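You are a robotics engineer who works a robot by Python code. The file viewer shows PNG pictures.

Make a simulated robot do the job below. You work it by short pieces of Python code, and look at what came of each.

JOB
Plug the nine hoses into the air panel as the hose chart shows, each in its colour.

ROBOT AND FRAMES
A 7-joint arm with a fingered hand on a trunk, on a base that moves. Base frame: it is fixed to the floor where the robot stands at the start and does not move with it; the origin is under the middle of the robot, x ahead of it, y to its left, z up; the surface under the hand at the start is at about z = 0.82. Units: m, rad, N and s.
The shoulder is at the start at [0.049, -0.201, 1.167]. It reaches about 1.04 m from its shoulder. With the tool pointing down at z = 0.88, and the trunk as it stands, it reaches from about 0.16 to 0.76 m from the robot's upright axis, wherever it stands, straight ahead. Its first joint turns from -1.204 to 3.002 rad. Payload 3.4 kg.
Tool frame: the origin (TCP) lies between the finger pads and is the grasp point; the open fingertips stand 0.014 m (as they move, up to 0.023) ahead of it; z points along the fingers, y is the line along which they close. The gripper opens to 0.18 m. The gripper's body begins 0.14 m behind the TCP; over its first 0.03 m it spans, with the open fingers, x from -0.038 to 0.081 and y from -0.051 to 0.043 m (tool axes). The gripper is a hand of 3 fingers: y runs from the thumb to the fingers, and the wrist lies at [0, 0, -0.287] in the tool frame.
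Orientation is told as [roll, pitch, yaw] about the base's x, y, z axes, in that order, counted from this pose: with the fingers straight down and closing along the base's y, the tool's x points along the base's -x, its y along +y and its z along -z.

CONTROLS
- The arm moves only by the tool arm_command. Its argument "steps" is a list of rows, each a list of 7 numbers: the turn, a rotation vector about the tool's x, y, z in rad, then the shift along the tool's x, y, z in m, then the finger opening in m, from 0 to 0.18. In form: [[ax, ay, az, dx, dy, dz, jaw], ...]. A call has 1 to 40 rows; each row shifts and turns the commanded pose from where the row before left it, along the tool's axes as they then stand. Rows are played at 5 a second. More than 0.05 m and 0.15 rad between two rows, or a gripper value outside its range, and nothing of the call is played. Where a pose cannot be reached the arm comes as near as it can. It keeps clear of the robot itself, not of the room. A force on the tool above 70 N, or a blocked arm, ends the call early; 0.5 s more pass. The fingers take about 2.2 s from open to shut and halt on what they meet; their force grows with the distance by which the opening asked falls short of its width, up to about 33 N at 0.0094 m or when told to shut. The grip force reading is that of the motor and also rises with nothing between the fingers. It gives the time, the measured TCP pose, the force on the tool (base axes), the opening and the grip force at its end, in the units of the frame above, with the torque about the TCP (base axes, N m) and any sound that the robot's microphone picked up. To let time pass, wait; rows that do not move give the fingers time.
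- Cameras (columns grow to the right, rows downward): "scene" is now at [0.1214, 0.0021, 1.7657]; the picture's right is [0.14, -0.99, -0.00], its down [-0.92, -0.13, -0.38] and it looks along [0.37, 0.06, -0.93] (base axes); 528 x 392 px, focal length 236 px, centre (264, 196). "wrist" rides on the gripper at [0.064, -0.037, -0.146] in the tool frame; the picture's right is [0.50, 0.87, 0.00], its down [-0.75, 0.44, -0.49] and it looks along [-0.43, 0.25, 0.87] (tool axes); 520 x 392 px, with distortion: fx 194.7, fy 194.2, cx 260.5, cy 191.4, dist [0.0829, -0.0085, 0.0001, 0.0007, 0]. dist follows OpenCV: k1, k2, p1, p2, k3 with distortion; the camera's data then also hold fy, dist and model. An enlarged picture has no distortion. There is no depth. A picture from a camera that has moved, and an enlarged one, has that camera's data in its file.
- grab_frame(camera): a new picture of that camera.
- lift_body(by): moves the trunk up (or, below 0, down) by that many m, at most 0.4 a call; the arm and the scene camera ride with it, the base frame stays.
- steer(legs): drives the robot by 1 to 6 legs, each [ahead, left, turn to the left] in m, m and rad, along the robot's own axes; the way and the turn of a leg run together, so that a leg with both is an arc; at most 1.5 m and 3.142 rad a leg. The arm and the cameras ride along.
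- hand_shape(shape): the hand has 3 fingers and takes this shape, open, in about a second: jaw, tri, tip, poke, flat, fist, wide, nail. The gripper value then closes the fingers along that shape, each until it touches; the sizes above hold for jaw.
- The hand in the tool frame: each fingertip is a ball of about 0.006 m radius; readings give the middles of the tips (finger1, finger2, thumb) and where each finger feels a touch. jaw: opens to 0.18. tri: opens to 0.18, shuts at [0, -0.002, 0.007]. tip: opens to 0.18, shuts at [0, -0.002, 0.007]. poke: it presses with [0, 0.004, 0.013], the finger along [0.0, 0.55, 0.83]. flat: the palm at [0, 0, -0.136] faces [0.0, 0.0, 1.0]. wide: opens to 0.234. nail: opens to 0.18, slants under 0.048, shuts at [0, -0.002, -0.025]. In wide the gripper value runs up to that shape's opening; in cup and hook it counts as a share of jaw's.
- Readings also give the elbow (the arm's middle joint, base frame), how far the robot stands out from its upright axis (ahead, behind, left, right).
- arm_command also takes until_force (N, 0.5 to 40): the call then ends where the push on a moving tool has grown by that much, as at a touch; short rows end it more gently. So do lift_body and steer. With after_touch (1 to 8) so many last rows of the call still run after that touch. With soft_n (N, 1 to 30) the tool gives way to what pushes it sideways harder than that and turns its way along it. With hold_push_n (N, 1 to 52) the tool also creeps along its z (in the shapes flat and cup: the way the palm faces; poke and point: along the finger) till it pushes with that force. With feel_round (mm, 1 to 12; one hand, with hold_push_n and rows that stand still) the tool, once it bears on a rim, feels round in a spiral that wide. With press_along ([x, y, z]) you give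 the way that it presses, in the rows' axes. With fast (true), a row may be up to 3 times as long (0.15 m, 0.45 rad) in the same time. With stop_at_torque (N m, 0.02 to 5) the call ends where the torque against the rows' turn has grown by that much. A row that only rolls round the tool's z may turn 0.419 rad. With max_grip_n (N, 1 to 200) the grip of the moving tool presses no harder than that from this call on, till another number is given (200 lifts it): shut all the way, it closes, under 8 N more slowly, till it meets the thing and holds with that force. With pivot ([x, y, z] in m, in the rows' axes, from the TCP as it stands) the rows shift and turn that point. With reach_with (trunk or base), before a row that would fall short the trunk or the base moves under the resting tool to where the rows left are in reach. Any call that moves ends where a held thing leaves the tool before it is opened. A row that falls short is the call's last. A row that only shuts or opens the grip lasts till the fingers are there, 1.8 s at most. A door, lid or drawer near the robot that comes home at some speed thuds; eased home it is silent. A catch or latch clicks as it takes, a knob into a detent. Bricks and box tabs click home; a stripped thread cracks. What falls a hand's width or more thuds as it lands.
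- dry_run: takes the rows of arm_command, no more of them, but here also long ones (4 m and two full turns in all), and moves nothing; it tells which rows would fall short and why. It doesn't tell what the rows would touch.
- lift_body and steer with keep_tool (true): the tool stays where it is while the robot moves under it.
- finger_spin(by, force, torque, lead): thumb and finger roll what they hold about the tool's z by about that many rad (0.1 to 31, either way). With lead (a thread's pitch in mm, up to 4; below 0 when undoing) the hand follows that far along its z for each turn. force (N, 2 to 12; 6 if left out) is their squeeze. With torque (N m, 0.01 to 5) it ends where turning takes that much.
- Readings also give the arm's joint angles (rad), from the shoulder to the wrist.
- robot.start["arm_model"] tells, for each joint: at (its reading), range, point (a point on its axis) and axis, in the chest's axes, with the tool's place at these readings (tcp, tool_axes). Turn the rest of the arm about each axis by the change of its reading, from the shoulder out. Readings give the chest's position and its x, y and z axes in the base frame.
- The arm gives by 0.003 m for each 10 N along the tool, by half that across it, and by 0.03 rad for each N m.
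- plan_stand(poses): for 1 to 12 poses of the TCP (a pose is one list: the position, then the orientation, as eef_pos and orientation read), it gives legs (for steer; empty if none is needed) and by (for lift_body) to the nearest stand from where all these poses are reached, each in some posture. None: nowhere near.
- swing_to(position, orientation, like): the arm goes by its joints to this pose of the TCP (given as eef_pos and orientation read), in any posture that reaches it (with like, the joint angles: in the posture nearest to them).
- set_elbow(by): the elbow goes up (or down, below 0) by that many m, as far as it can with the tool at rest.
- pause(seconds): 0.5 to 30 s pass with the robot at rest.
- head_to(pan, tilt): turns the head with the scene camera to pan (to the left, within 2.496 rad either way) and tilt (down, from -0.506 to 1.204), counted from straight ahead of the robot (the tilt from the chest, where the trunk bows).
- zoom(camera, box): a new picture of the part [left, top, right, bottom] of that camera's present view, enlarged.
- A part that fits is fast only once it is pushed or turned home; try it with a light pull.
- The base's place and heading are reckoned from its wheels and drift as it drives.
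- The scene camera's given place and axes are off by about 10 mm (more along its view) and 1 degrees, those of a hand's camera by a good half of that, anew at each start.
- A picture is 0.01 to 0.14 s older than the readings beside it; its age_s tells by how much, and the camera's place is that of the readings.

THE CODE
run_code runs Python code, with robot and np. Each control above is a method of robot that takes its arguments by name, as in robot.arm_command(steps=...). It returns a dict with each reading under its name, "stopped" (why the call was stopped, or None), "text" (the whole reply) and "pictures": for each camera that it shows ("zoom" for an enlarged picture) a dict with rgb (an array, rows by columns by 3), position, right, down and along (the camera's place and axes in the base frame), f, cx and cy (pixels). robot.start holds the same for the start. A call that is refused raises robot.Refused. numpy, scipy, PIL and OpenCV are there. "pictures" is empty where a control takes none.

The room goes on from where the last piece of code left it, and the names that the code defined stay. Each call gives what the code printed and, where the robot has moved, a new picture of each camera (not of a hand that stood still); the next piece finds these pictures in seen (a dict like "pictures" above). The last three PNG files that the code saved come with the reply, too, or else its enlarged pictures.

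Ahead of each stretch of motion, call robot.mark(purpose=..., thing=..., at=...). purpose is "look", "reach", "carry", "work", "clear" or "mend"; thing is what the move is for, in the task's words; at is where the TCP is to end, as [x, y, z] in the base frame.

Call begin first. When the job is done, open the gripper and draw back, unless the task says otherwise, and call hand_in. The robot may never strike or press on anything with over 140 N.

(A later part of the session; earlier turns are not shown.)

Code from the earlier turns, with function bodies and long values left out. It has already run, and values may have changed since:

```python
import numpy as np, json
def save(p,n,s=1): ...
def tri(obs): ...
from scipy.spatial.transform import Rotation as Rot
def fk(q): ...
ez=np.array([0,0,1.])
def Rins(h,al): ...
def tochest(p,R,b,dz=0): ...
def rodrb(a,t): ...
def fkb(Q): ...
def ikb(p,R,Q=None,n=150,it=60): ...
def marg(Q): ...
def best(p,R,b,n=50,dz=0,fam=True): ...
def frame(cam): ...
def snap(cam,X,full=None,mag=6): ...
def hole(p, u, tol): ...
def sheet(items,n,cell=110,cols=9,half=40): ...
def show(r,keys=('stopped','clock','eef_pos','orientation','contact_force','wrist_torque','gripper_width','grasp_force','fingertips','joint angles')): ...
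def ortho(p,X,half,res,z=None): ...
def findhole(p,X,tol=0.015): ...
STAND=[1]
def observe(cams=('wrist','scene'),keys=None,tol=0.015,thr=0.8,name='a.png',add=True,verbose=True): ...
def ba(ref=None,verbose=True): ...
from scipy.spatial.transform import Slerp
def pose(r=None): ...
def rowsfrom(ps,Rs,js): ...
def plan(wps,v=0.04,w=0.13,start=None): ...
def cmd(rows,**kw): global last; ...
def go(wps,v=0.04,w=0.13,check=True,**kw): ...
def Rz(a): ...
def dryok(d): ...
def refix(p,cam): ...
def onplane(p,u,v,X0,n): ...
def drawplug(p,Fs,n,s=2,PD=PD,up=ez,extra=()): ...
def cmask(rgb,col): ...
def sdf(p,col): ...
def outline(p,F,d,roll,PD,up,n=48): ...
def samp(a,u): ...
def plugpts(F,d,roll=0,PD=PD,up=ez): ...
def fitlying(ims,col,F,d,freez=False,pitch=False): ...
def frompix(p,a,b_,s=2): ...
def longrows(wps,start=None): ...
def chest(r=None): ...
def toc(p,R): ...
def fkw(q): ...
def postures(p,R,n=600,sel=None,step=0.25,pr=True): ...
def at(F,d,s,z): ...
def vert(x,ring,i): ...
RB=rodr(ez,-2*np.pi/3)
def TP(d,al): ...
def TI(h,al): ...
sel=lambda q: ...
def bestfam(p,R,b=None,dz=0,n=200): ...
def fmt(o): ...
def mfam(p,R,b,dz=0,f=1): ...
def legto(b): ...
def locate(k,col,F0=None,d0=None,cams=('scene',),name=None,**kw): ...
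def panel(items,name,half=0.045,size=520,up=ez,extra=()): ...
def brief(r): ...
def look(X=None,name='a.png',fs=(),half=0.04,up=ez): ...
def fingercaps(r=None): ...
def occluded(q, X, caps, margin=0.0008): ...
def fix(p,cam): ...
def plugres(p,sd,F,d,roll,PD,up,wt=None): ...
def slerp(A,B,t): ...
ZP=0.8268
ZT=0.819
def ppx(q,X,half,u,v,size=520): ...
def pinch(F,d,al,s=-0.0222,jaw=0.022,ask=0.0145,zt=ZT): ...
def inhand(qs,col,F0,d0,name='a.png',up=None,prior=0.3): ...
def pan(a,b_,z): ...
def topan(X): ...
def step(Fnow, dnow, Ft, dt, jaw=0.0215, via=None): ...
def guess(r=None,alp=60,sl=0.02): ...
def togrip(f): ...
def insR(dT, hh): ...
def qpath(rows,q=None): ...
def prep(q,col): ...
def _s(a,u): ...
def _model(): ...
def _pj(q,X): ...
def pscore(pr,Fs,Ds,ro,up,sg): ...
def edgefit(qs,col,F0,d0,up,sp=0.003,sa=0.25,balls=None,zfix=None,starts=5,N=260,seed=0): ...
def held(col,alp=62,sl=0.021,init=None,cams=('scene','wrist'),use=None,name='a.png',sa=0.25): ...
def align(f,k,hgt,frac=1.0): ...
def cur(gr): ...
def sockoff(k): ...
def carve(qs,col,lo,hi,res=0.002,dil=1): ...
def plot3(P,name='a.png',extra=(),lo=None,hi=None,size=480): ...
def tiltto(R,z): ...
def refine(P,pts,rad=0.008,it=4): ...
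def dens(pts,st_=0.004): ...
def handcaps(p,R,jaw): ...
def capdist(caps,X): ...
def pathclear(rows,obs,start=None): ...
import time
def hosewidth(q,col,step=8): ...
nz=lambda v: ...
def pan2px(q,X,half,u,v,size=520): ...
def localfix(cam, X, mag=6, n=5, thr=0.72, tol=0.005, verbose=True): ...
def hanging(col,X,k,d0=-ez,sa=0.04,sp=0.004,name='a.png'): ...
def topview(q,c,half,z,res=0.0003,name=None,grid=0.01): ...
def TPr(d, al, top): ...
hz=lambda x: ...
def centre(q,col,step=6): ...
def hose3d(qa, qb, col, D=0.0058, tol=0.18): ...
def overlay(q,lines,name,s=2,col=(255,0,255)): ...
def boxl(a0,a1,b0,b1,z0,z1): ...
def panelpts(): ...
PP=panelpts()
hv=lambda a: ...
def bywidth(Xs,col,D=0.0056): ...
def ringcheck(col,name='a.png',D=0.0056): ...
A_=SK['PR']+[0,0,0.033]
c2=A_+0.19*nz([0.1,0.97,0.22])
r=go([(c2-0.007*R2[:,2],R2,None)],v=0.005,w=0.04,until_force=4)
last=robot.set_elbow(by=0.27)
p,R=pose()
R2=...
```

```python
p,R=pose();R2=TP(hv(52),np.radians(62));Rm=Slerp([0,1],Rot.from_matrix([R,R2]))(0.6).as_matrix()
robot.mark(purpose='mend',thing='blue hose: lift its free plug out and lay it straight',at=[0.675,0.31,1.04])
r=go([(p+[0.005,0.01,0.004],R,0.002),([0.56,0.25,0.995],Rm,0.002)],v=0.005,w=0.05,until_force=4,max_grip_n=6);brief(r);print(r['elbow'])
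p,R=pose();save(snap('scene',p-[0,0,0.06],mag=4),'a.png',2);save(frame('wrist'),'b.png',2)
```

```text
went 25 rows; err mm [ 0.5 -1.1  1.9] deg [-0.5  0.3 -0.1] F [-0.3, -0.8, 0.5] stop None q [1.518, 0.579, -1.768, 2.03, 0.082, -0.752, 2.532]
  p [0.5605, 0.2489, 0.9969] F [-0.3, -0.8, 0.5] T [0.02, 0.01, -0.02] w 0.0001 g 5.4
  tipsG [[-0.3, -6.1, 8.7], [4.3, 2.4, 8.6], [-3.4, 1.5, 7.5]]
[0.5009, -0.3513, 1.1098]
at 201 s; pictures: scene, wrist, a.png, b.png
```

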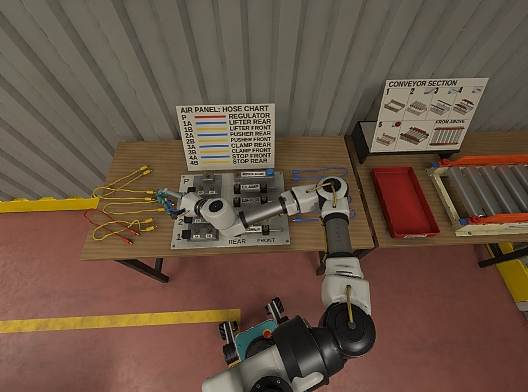

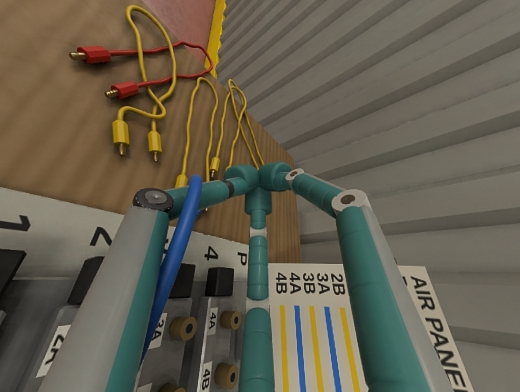

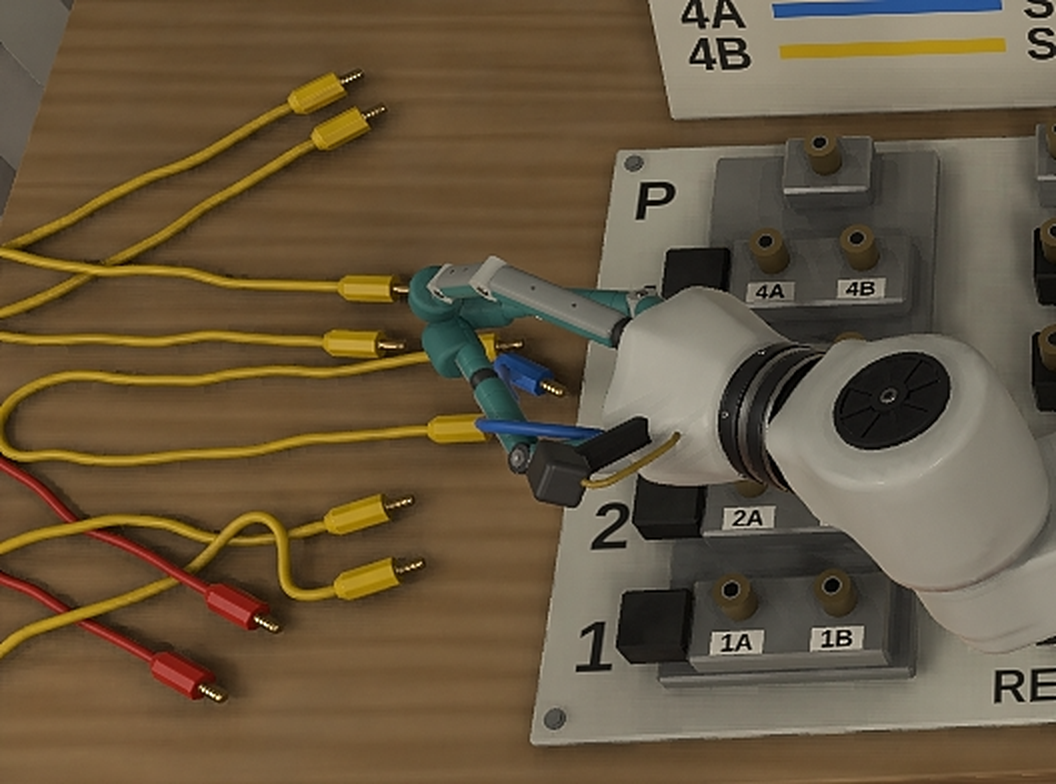

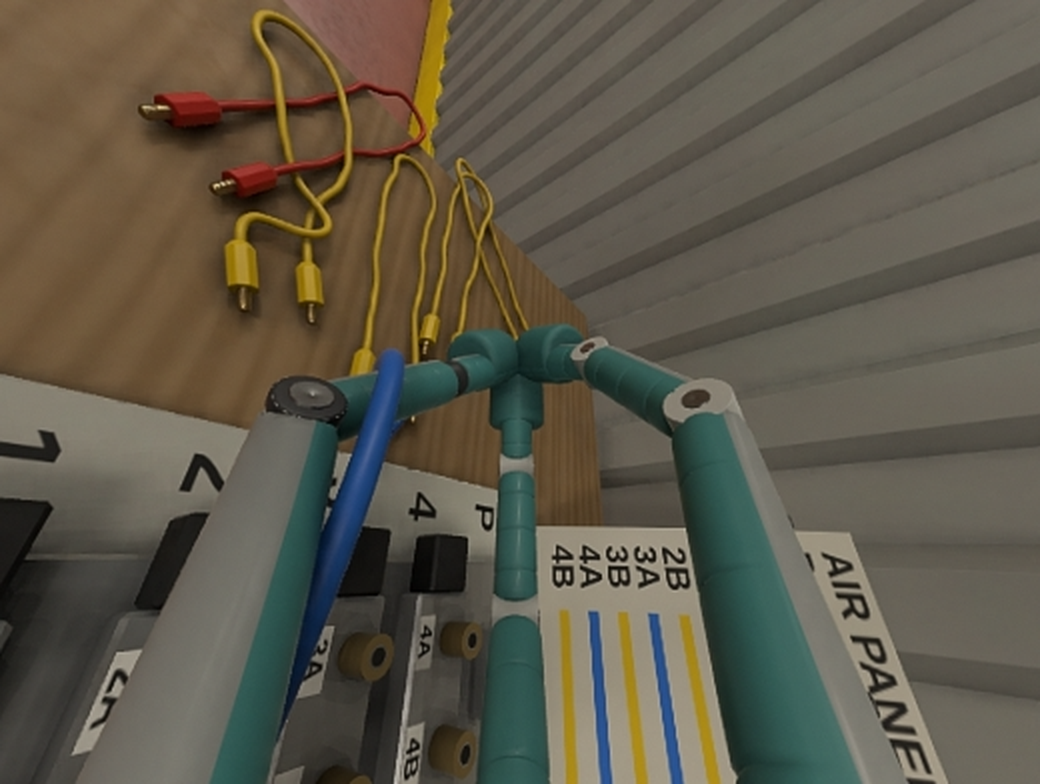

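```python
p,R=pose();R2=TP(hv(50),np.radians(64))
r=go([([0.645,0.30,1.035],R2,None),([0.75,0.325,1.03],R2,None)],v=0.014,w=0.06);brief(r);print(r['elbow']);time.sleep(1.5)
p,R=pose();a=fix(snap('scene',p-[0.03,0,0.1],mag=4),'scene');save(a,'a.png',2);w=fix(frame('wrist'),'wrist');save(w,'b.png',2)
```

```text
went 16 rows; err mm [-2.1 -1.9  0.1] deg [ 0.3 -0.2  0.2] F [-0.5, -1.4, -0.1] stop None q [1.696, 0.271, -1.784, 1.405, 0.552, -0.675, 2.346]
  p [0.7479, 0.3231, 1.0301] F [-0.5, -1.4, -0.1] T [0.05, -0.05, 0.02] w 0.0001 g 6.1
  tipsG [[-0.3, -6.1, 8.7], [4.3, 2.4, 8.6], [-3.4, 1.5, 7.5]]
[0.4987, -0.2294, 1.1715]
at 209 s; pictures: scene, wrist, a.png, b.png
```

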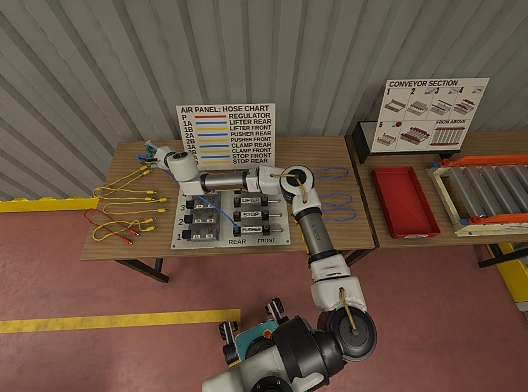

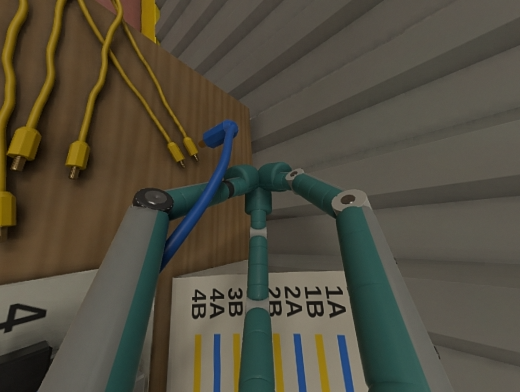

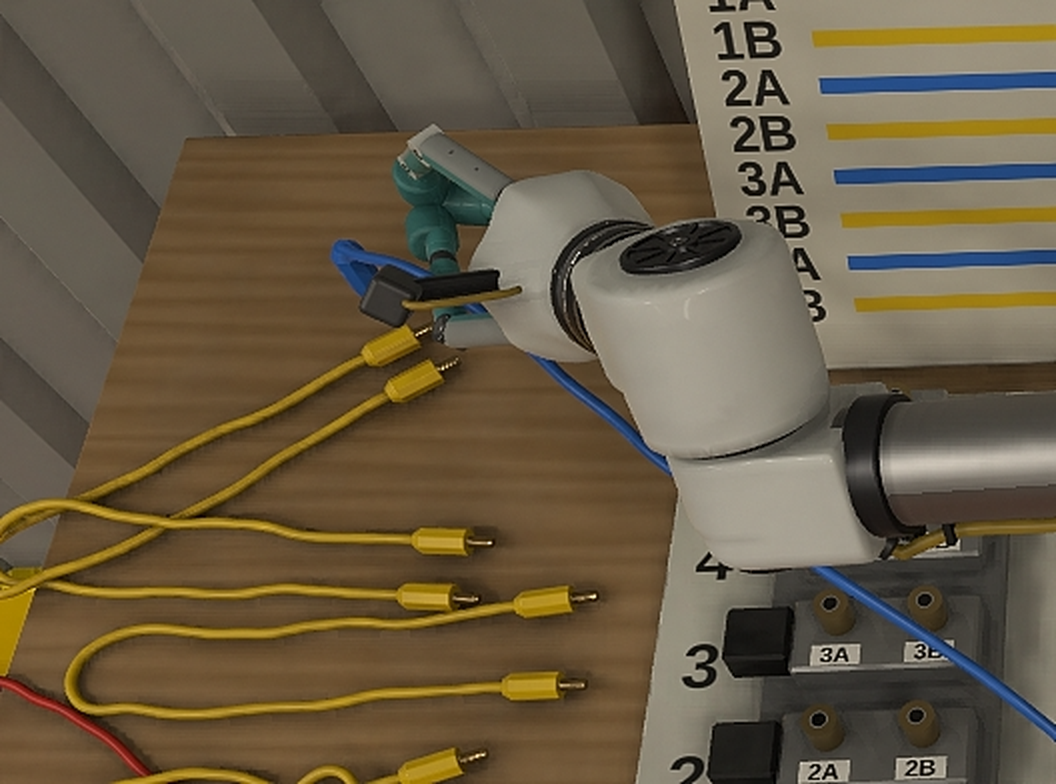

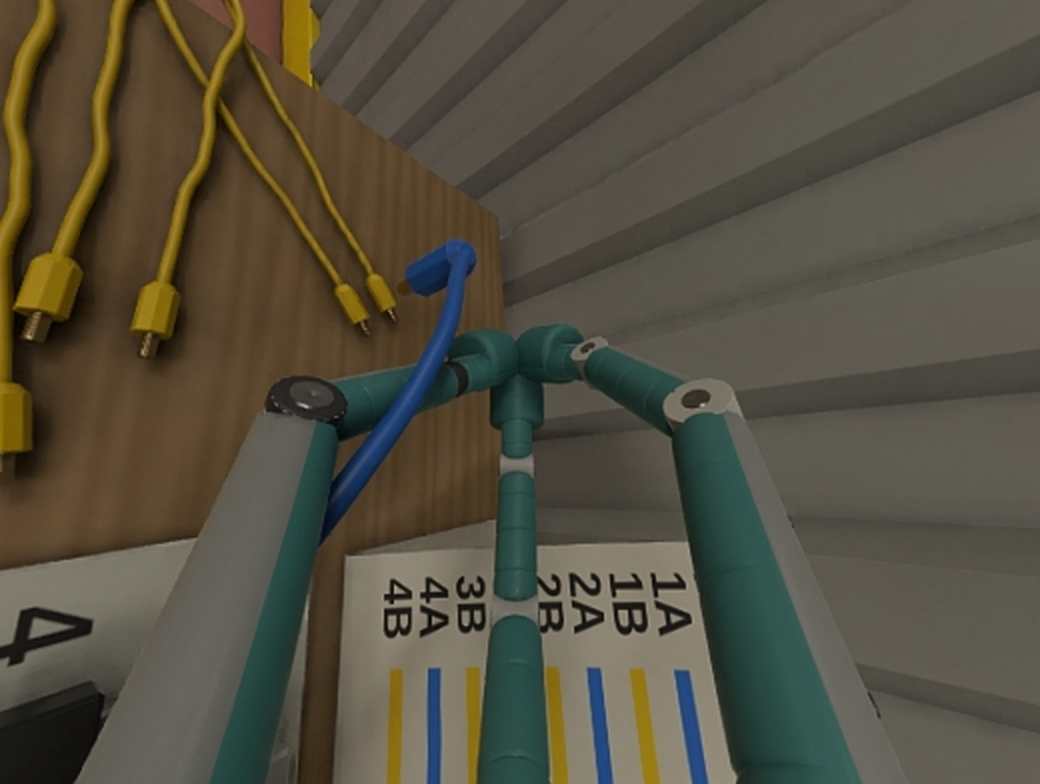

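```python
root,e=tri([(a,345/2,250/2),(w,462/2,254/2)]);print(root,e,np.linalg.norm(root-A_))
p,R=pose();print('root in G',(RB@R.T@(root-p)*1000).round(0))
caps=fingercaps();print([ (c[0].round(3),c[1].round(3)) for c in caps[8:12]])
for F_ in ([0.715,0.32],[0.725,0.335]):
  for hd in (25,55):
    Rg_=TP(hv(hd),np.radians(31));T=np.array([*F_,0.84])-0.02*hv(hd);print(F_,hd,robot.dry_run(steps=longrows([(T,Rg_,0.024)]) if False else plan([(T,Rg_,0.024)],0.04,0.13))['text'].split('\n')[0][:250])
for k,F0,an in (('Y3a',[0.638,0.372],-90),('Y3b',[0.675,0.372],-90),('Y4a',[0.785,0.385],-65),('Y4b',[0.81,0.40],-65)):
    pass
q=fix(snap('scene',np.array([0.72,0.33,0.83]),mag=5),'scene');topview(q,(0.72,0.33),0.12,ZP,0.0003,'a.png')
```

```text
[0.71766162 0.36092344 1.03448352] [np.float64(0.001283247095418368), np.float64(0.0012832470954182997)] 0.4672705305896257
root in G [-48.  -8.   6.]
[(array([0.749, 0.33 , 1.025]), array([0.711, 0.317, 1.029])), (array([0.744, 0.331, 1.024]), array([0.735, 0.327, 1.026])), (array([0.711, 0.317, 1.029]), array([0.662, 0.292, 1.04 ])), (array([0.662, 0.292, 1.04 ]), array([0.64 , 0.24 , 1.077]))]
[0.715, 0.32] 25 every row is in reach
[0.715, 0.32] 55 every row is in reach
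[0.725, 0.335] 25 every row is in reach
[0.725, 0.335] 55 every row is in reach
at 211 s; pictures: scene, wrist, a.png
```

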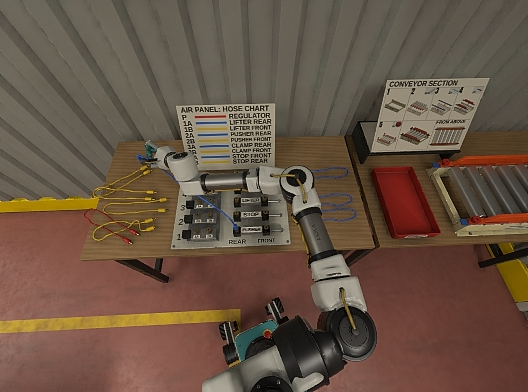

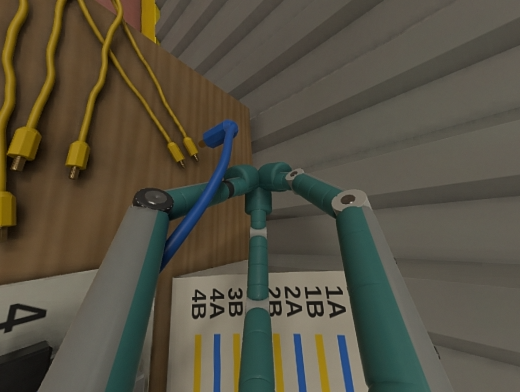

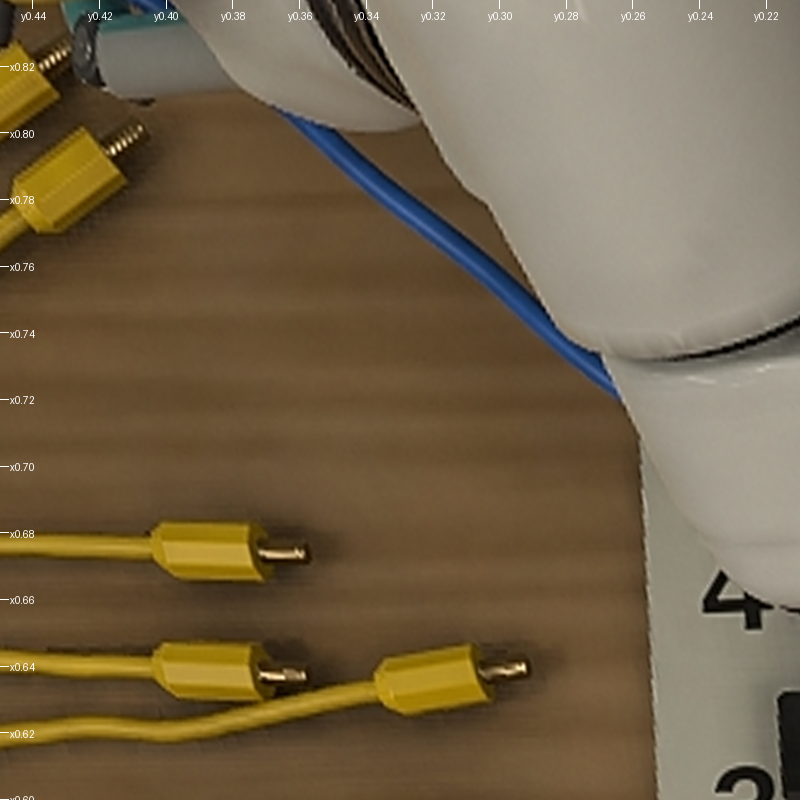

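```python
p,R=pose();R2=TP(hv(50),np.radians(54));T=np.array([0.765,0.288,0.89])
rows=plan([(T,R2,None)],0.015,0.06);print(pathclear(rows,[PP]).T)
robot.mark(purpose='mend',thing='free plug of the blue hose: lay it straight on the table',at=T.tolist())
r=go([(T,R2,None)],v=0.015,w=0.06);brief(r);print(r['elbow']);time.sleep(1.5)
p,R=pose();a=fix(snap('scene',p-[0.03,0,0.03],mag=4),'scene');save(a,'a.png',2);w=fix(frame('wrist'),'wrist');save(w,'b.png',2)
```

```text
[[164. 152. 141. 128. 116. 105.  93.  83.  73.  61.]]
went 10 rows; err mm [ 3.3  1.9 -1. ] deg [-0.3  0.1  0.2] F [0.1, 0.2, -1.4] stop None q [1.583, 0.267, -1.873, 1.295, 0.644, -0.581, 2.255]
  p [0.7683, 0.2899, 0.889] F [0.1, 0.2, -1.4] T [-0.01, -0.04, -0.04] w 0.0001 g 5.9
  tipsG [[-0.3, -6.1, 8.7], [4.3, 2.4, 8.6], [-3.4, 1.5, 7.5]]
[0.4974, -0.2308, 1.1256]
at 215 s; pictures: scene, wrist, a.png, b.png
```

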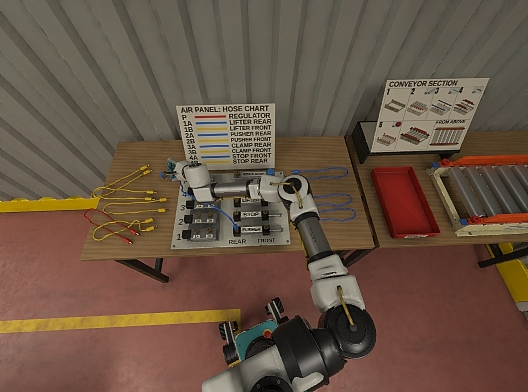

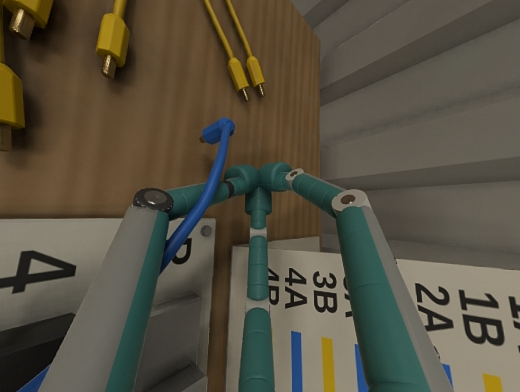

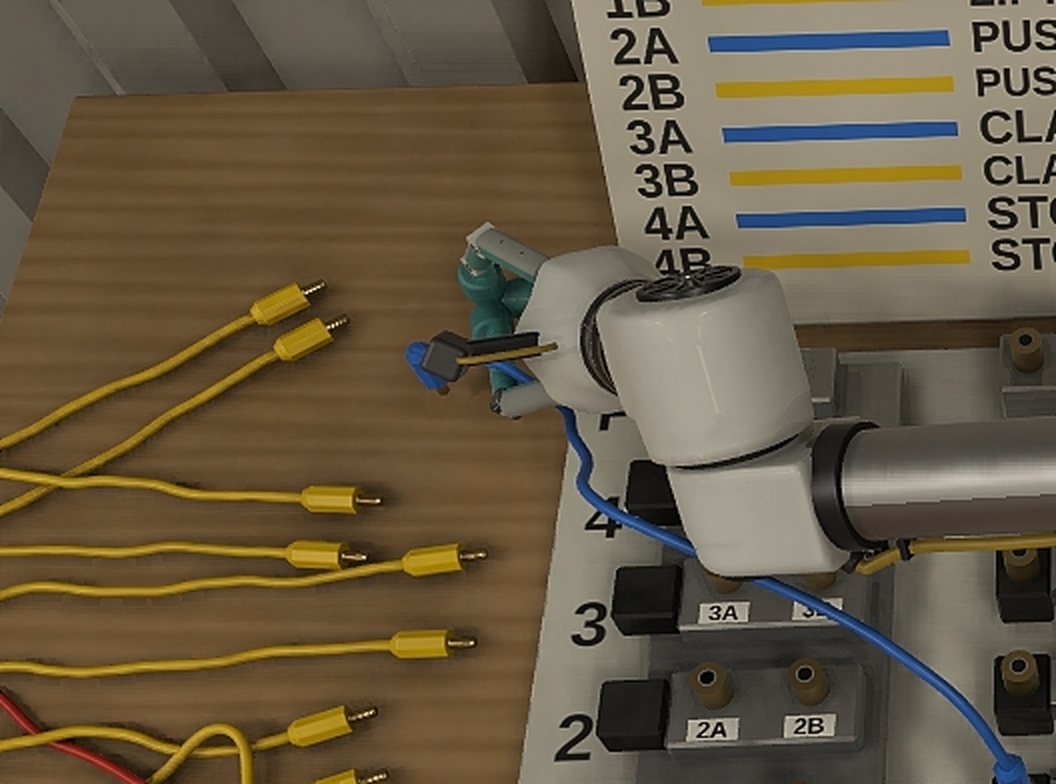

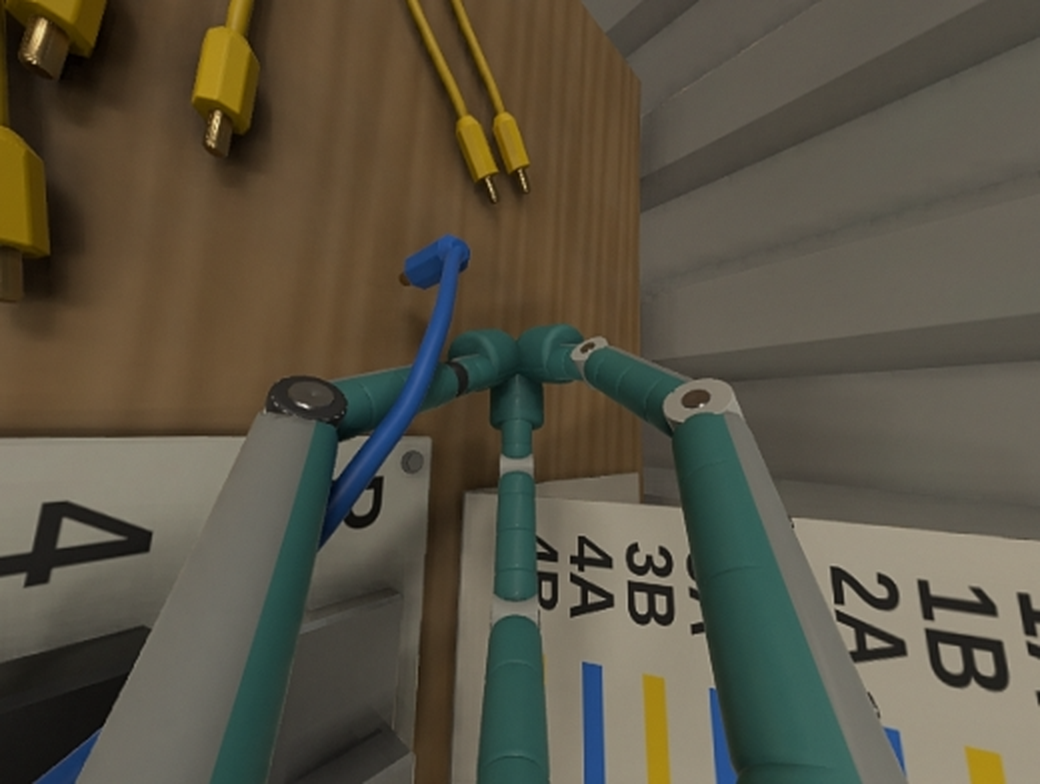

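```python
root,e=tri([(a,418/2,352/2),(w,454/2,252/2)]);print(root,e)
p,R=pose();dz=root[2]-(ZT+0.0455)
T1=p-[0,0,dz+0.001];T2=T1-0.02*hv(42)-[0,0,0.006];T3=T1-0.038*hv(42);T3[2]=0.850
wps=[(T1,R,None),(T2,R,None),(T3,R,None)];rows=plan(wps,0.006,0.06);print(pathclear(rows,[PP]).T,T1,T3)
r=go(wps,v=0.006,w=0.06,until_force=4);brief(r);print(r['elbow'])
p,R=pose();a=fix(snap('scene',p-[0.03,0,0.03],mag=5),'scene');save(a,'a.png',2);w=fix(frame('wrist'),'wrist');save(w,'b.png',2)
```

```text
[0.73454009 0.32746493 0.88930459] [np.float64(1.4861805394832004e-05), np.float64(1.48618053945361e-05)]
[[56. 52. 49. 45. 42. 40. 38. 34. 30. 26. 22. 18.]] [0.7683     0.2899     0.86319541] [0.7400605  0.26447304 0.85      ]
went 12 rows; err mm [-1.1 -2.3 -1.6] deg [-0.2 -0.1  0.2] F [-0.2, -0.2, 0.8] stop None q [1.497, 0.347, -1.85, 1.422, 0.461, -0.634, 2.358]
  p [0.739, 0.2622, 0.8484] F [-0.2, -0.2, 0.8] T [0.0, -0.02, 0.0] w 0.0001 g 6.3
  tipsG [[-0.3, -6.1, 8.7], [4.3, 2.4, 8.6], [-3.4, 1.5, 7.5]]
[0.4992, -0.2603, 1.0956]
at 221 s; pictures: scene, wrist, a.png, b.png
```

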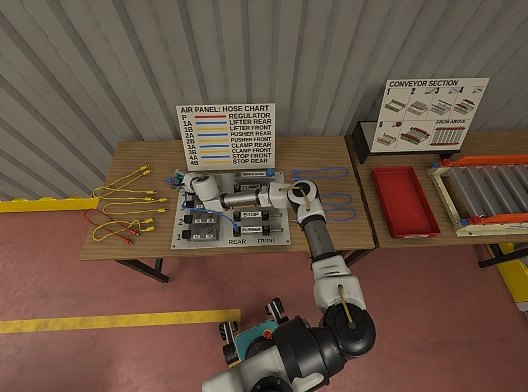

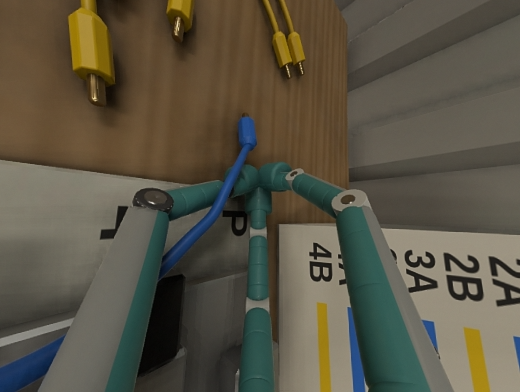

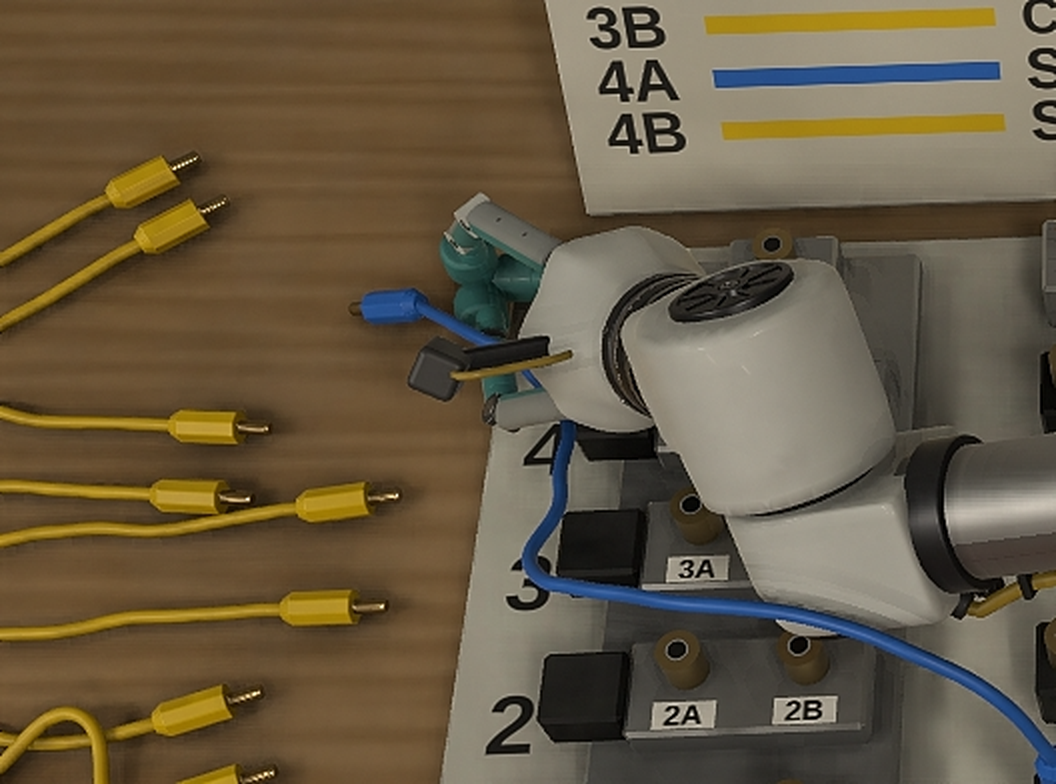

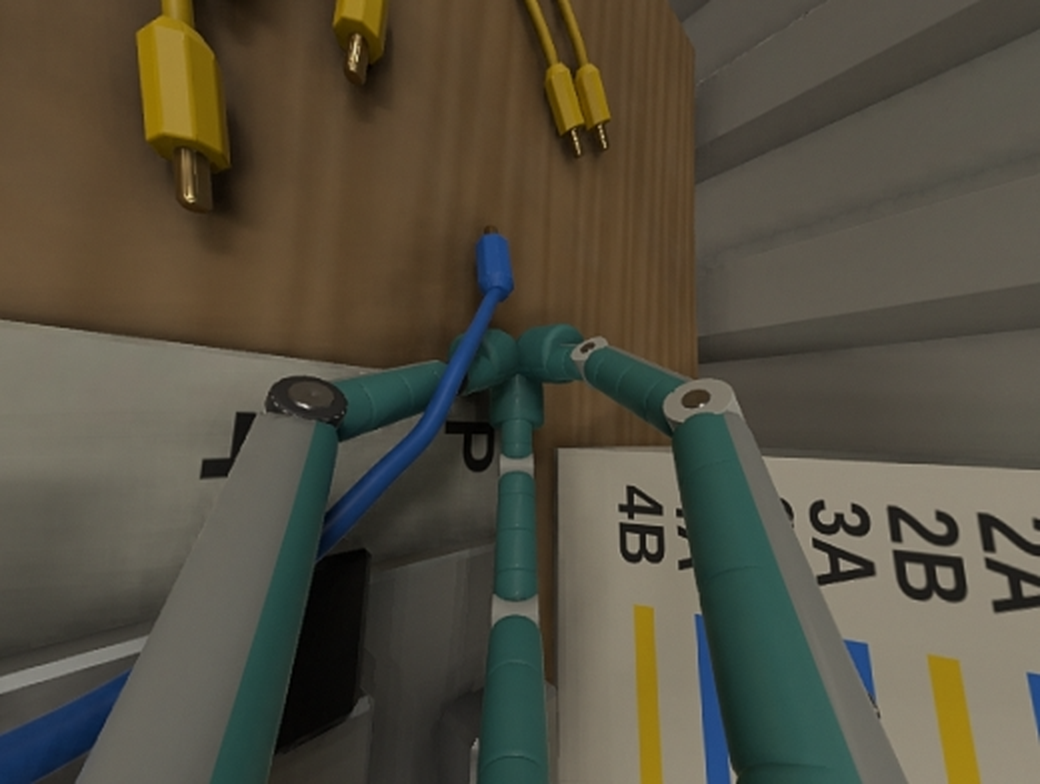

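```python
p,R=pose();f=edgefit([fix(snap('scene',np.array([0.725,0.32,0.835])),'scene'),fix(snap('wrist',np.array([0.725,0.32,0.835]),mag=5),'wrist')],'blue',np.array([0.724,0.328,0.829]),nz([0,0.87,-0.5]),ez,sp=0.005,sa=0.2);print(f,'root',f[0]-0.03*f[1])
R2=TP(hv(45),np.radians(42));R3=TP(hv(40),np.radians(24))
wps=[([0.712,0.272,0.852],R2,0.004),([0.692,0.288,0.849],R3,0.028)]
rows=plan(wps,0.006,0.07);print(pathclear(rows,[PP]).T,robot.dry_run(steps=rows)['text'].split('\n')[0],qpath(rows)[-1].round(2))
```

```text
scores [np.float64(20.8), np.float64(19.8), np.float64(19.0), np.float64(18.2), np.float64(17.3)] tip spread mm [0.  0.2 0.2 0.5 1.1] ang [0.  0.4 0.4 0.7 1.3]
(array([0.73990434, 0.32496777, 0.82699081]), array([ 0.19563055,  0.8836328 , -0.42534899]), np.float64(0.1305910430165927)) root [0.73403542 0.29845879 0.83975128]
[[17. 19. 19. 18. 15. 14. 14. 15. 17. 20.]] every row is in reach [ 1.69 -0.02 -1.84  1.03  1.4  -1.05  1.9   0.  ]
at 226 s; pictures: scene, wrist, 923_zoom.png, 925_zoom.png
```

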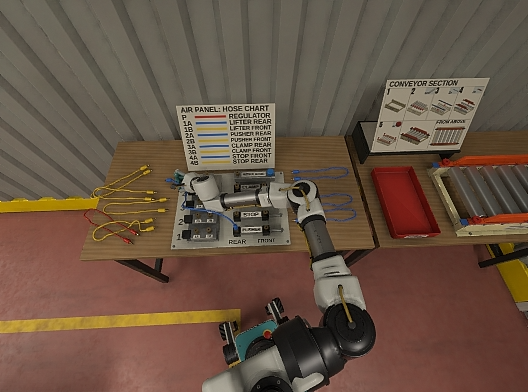

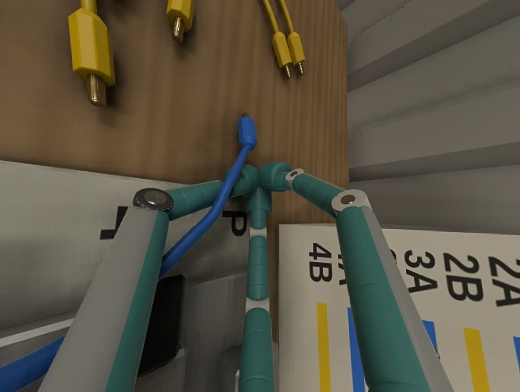

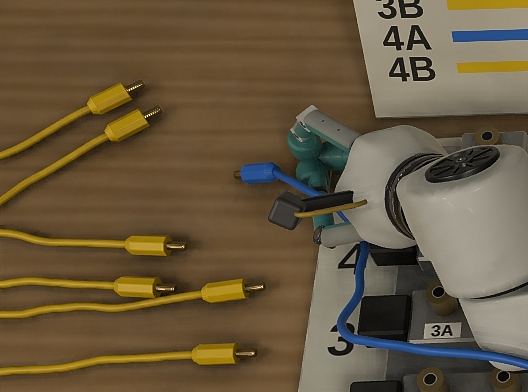

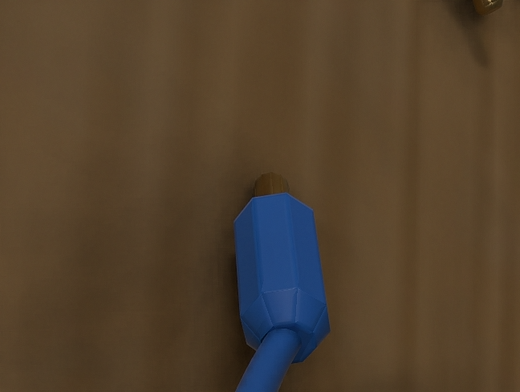

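```python
wps=[([0.724,0.268,0.851],R2,0.004),([0.712,0.281,0.848],R3,0.028)]
rows=plan(wps,0.006,0.07);print(pathclear(rows,[PP]).T)
r=go(wps,v=0.006,w=0.07);brief(r);print(r['elbow'])
p,R=pose();a=fix(snap('scene',p-[0.01,0,0.01],mag=6),'scene');save(a,'a.png',2);w=fix(snap('wrist',p,mag=2),'wrist');save(w,'b.png',2)
```

```text
[[20. 22. 24. 24. 23. 23. 23. 24.]]
went 8 rows; err mm [0.  1.  1.3] deg [ 0.4 -0.1 -0.4] F [-0.1, -1.1, -0.7] stop None q [1.7, -0.038, -1.876, 0.962, 1.477, -1.03, 1.829]
  p [0.712, 0.282, 0.8493] F [-0.1, -1.1, -0.7] T [0.0, -0.03, 0.06] w 0.0271 g 0.0
  tipsG [[-0.3, -19.2, 7.3], [17.9, 9.4, 8.2], [-17.1, 9.4, 8.2]]
[0.4574, -0.1177, 1.1718]
at 231 s; pictures: scene, wrist, a.png, b.png
```

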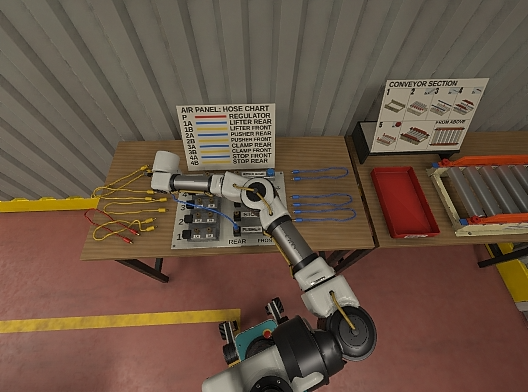

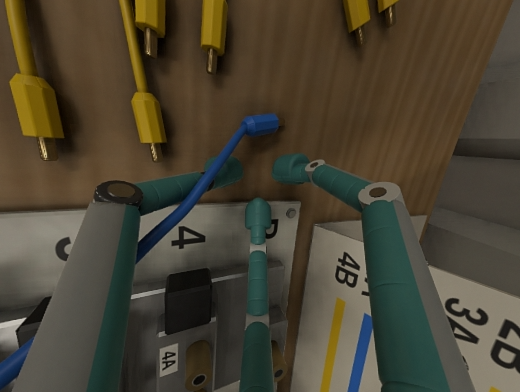

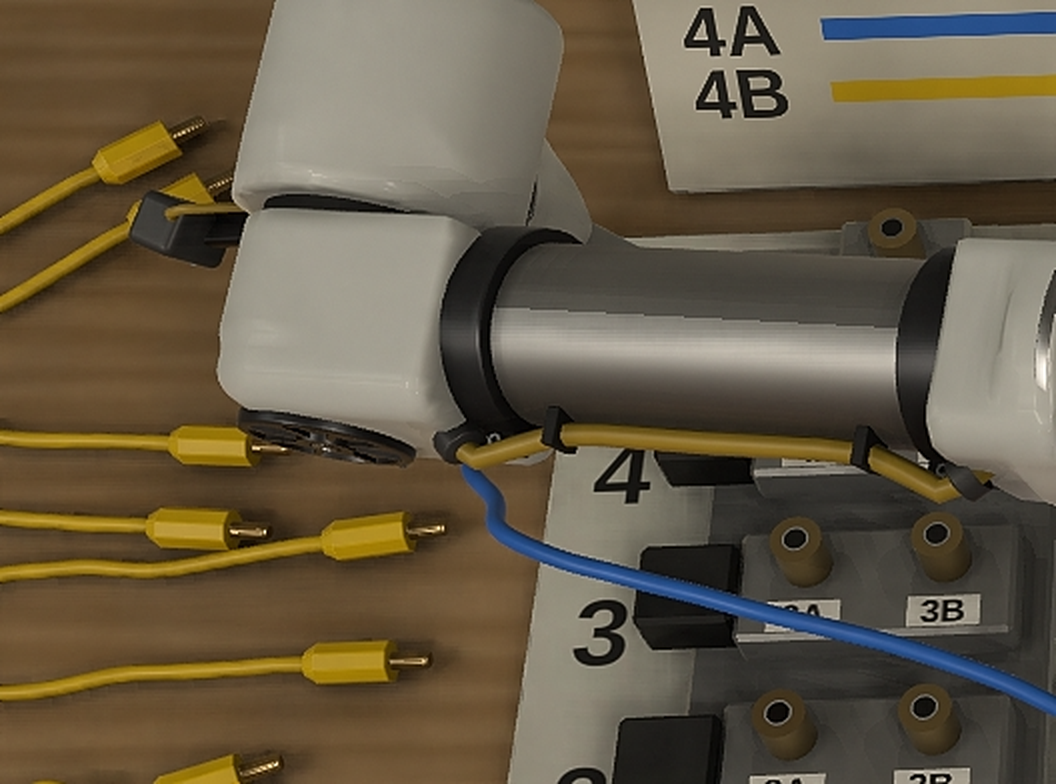

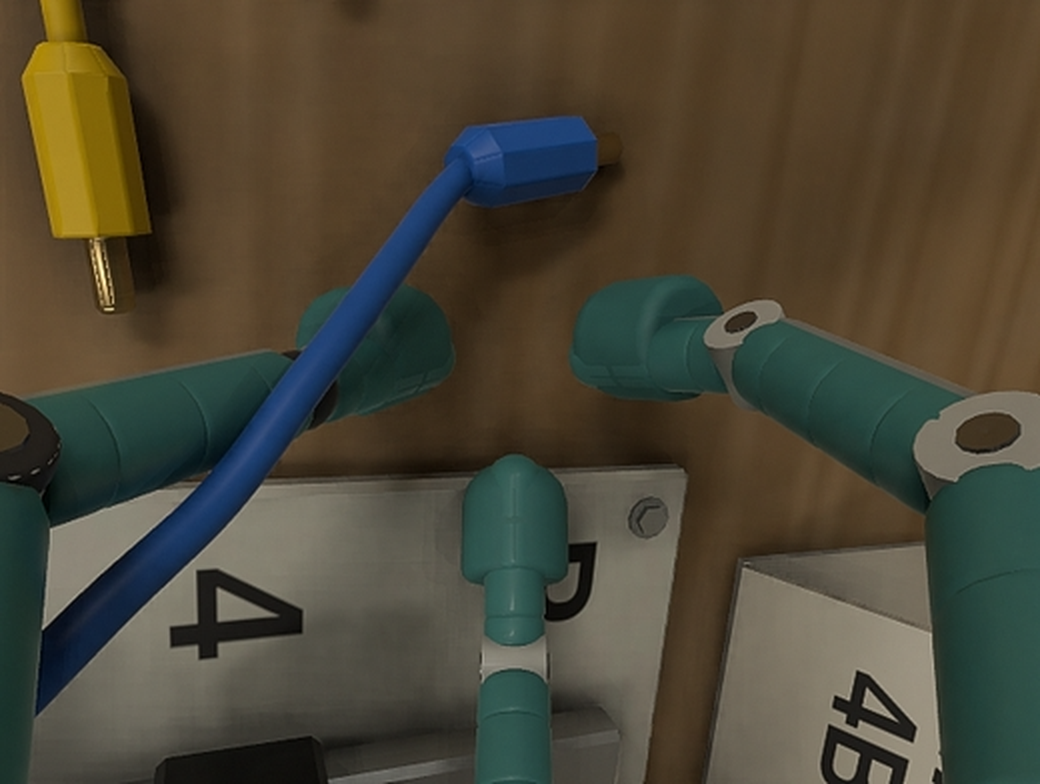

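```python
p,R=pose();X0=np.array([0.725,0.315,0.835])
qw=fix(snap('wrist',X0,mag=5),'wrist')
f=edgefit([qw],'blue',np.array([0.735,0.318,0.829]),nz([0.8,-0.05,-0.6]),ez,sp=0.006,sa=0.25);print(f,'root',f[0]-0.03*f[1],'tip',f[0]+0.0145*f[1])
panel([(qw,[f],f[0]-0.01*f[1])],'a.png',half=0.035)
print(STAND,last['stands out'])
print(legto((0.03,-0.05,0.406)))
```

```text
scores [np.float64(27.1), np.float64(17.1), np.float64(7.0), np.float64(-11.0), np.float64(-12.4)] tip spread mm [ 0.   1.9  6.4 14.6  7.3] ang [ 0.   5.1 13.  42.1 10.9]
(array([0.7276769 , 0.33403946, 0.82710443]), array([ 0.88028553,  0.25193882, -0.40202514]), np.float64(-0.09682339271748958)) root [0.70126833 0.32648129 0.83916518] tip [0.74044104 0.33769257 0.82127506]
[2] [0.866, 0.288, 0.264, 0.27]
[0.06456942880556668, 0.07651953256341061, 0.0]
at 231 s; pictures: a.png
```

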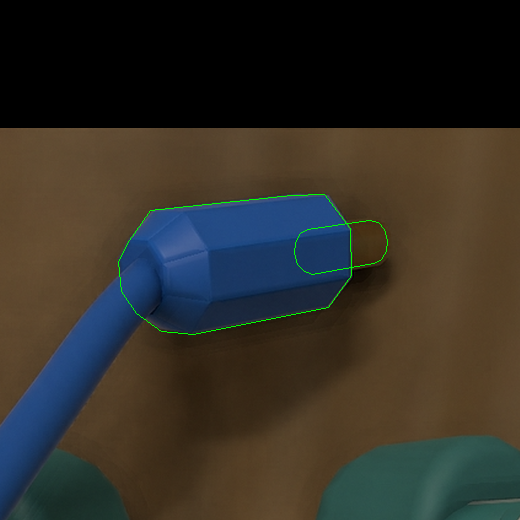

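```python
p,R=pose()
robot.mark(purpose='mend',thing='blue hose: stand closer, then let it off the thumb',at=p.tolist())
last=robot.steer(legs=[legto((0.03,-0.05,0.406))],keep_tool=True);brief(last);print(last['robot x, y, heading'],last['elbow'],last['joint angles']);STAND[0]+=1
p,R=pose();hook=p+R@RB.T@np.array([-0.030,0.018,-0.026])
for hd,al_ in ((75,12),(90,15),(60,5)):
    R2=TP(hv(hd),np.radians(al_));T=hook-R2@RB.T@np.array([-0.030,0.018,-0.026]);T[2]=max(T[2],0.846)
    rows=plan([(T,R2,None)],0.006,0.08);print(hd,al_,T.round(3),pathclear(rows,[PP]).T,robot.dry_run(steps=rows)['text'].split('\n')[0][:200],qpath(rows)[-1].round(2))
save(snap('wrist',p,mag=2),'b.png',2)
```

```text
p [0.7114, 0.2792, 0.8499] F [-0.8, -0.4, 0.0] T [0.03, -0.03, 0.02] w 0.0271 g 0.0
  tipsG [[-0.3, -19.2, 7.3], [17.9, 9.4, 8.2], [-17.1, 9.4, 8.2]]
[0.0291, -0.0493, 0.403] [0.5241, -0.1414, 1.2003] [1.784, 0.284, -1.93, 1.504, 1.33, -1.016, 2.086]
75 12 [0.706 0.299 0.846] [[29. 34. 40. 45. 50. 56. 61. 67.]] every row is in reach [ 1.72  0.12 -1.8   1.07  1.72 -1.19  1.07  0.  ]
90 15 [0.701 0.309 0.846] [[29. 34. 38. 43. 49. 54. 60. 63. 63. 62. 62.]] every row is in reach [ 1.7   0.13 -1.75  1.03  1.76 -1.18  0.76  0.  ]
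60 5 [0.708 0.287 0.846] [[29. 34. 38. 43. 47. 51.]] every row is in reach [ 1.72  0.02 -1.82  0.91  1.75 -1.33  1.27  0.  ]
at 233 s; pictures: scene, wrist, b.png
```

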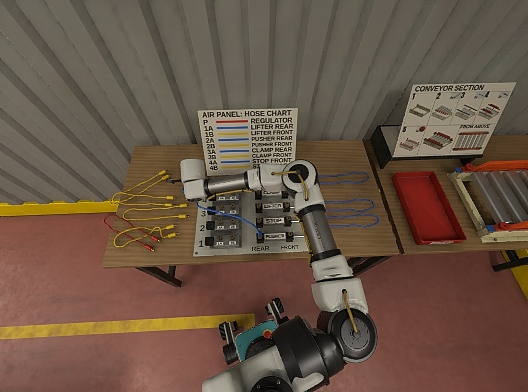

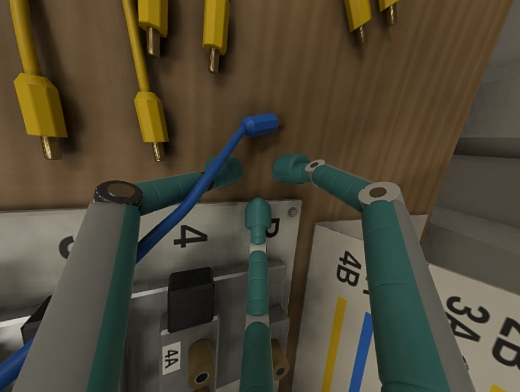

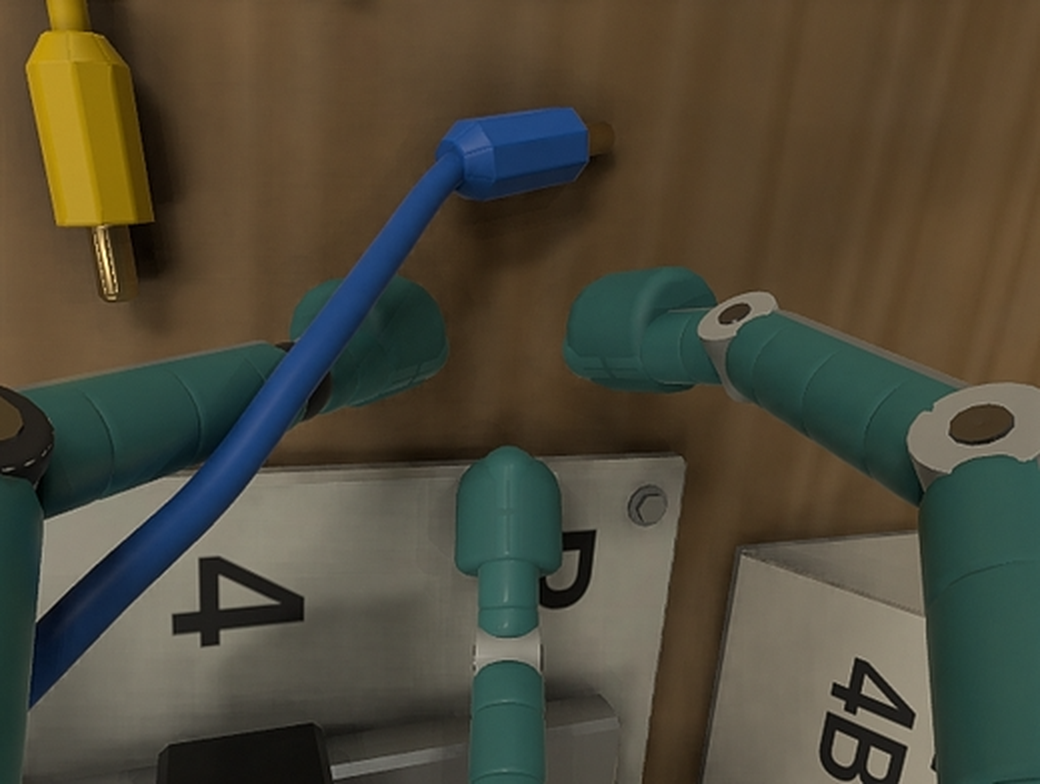

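```python
p,R=pose();R2=tiltto(TP(hv(58),np.radians(5)),nz([-0.07,0.10,-1]));T=np.array([0.703,0.287,0.847])
rows=plan([(T,R2,None)],0.006,0.08);print(pathclear(rows,[PP]).T)
r=go([(T,R2,None)],v=0.006,w=0.09);brief(r);print(r['elbow'])
p,R=pose();save(snap('wrist',p,mag=2),'b.png',2);save(snap('scene',p,mag=5),'a.png',2)
```

```text
[[28. 32. 35. 38. 42. 45. 48.]]
went 6 rows; err mm [ 0.4  0.5 -0.3] deg [-0.  -0.1  0.3] F [0.0, 0.7, -0.5] stop None q [1.686, -0.035, -1.723, 0.719, 1.803, -1.419, 1.171]
  p [0.7034, 0.2875, 0.8467] F [0.0, 0.7, -0.5] T [0.0, -0.04, 0.0] w 0.0271 g 0.1
  tipsG [[-0.3, -19.2, 7.3], [18.0, 8.9, 7.6], [-17.1, 9.4, 8.2]]
[0.4847, -0.0256, 1.1693]
at 235 s; pictures: scene, wrist, b.png, a.png
```

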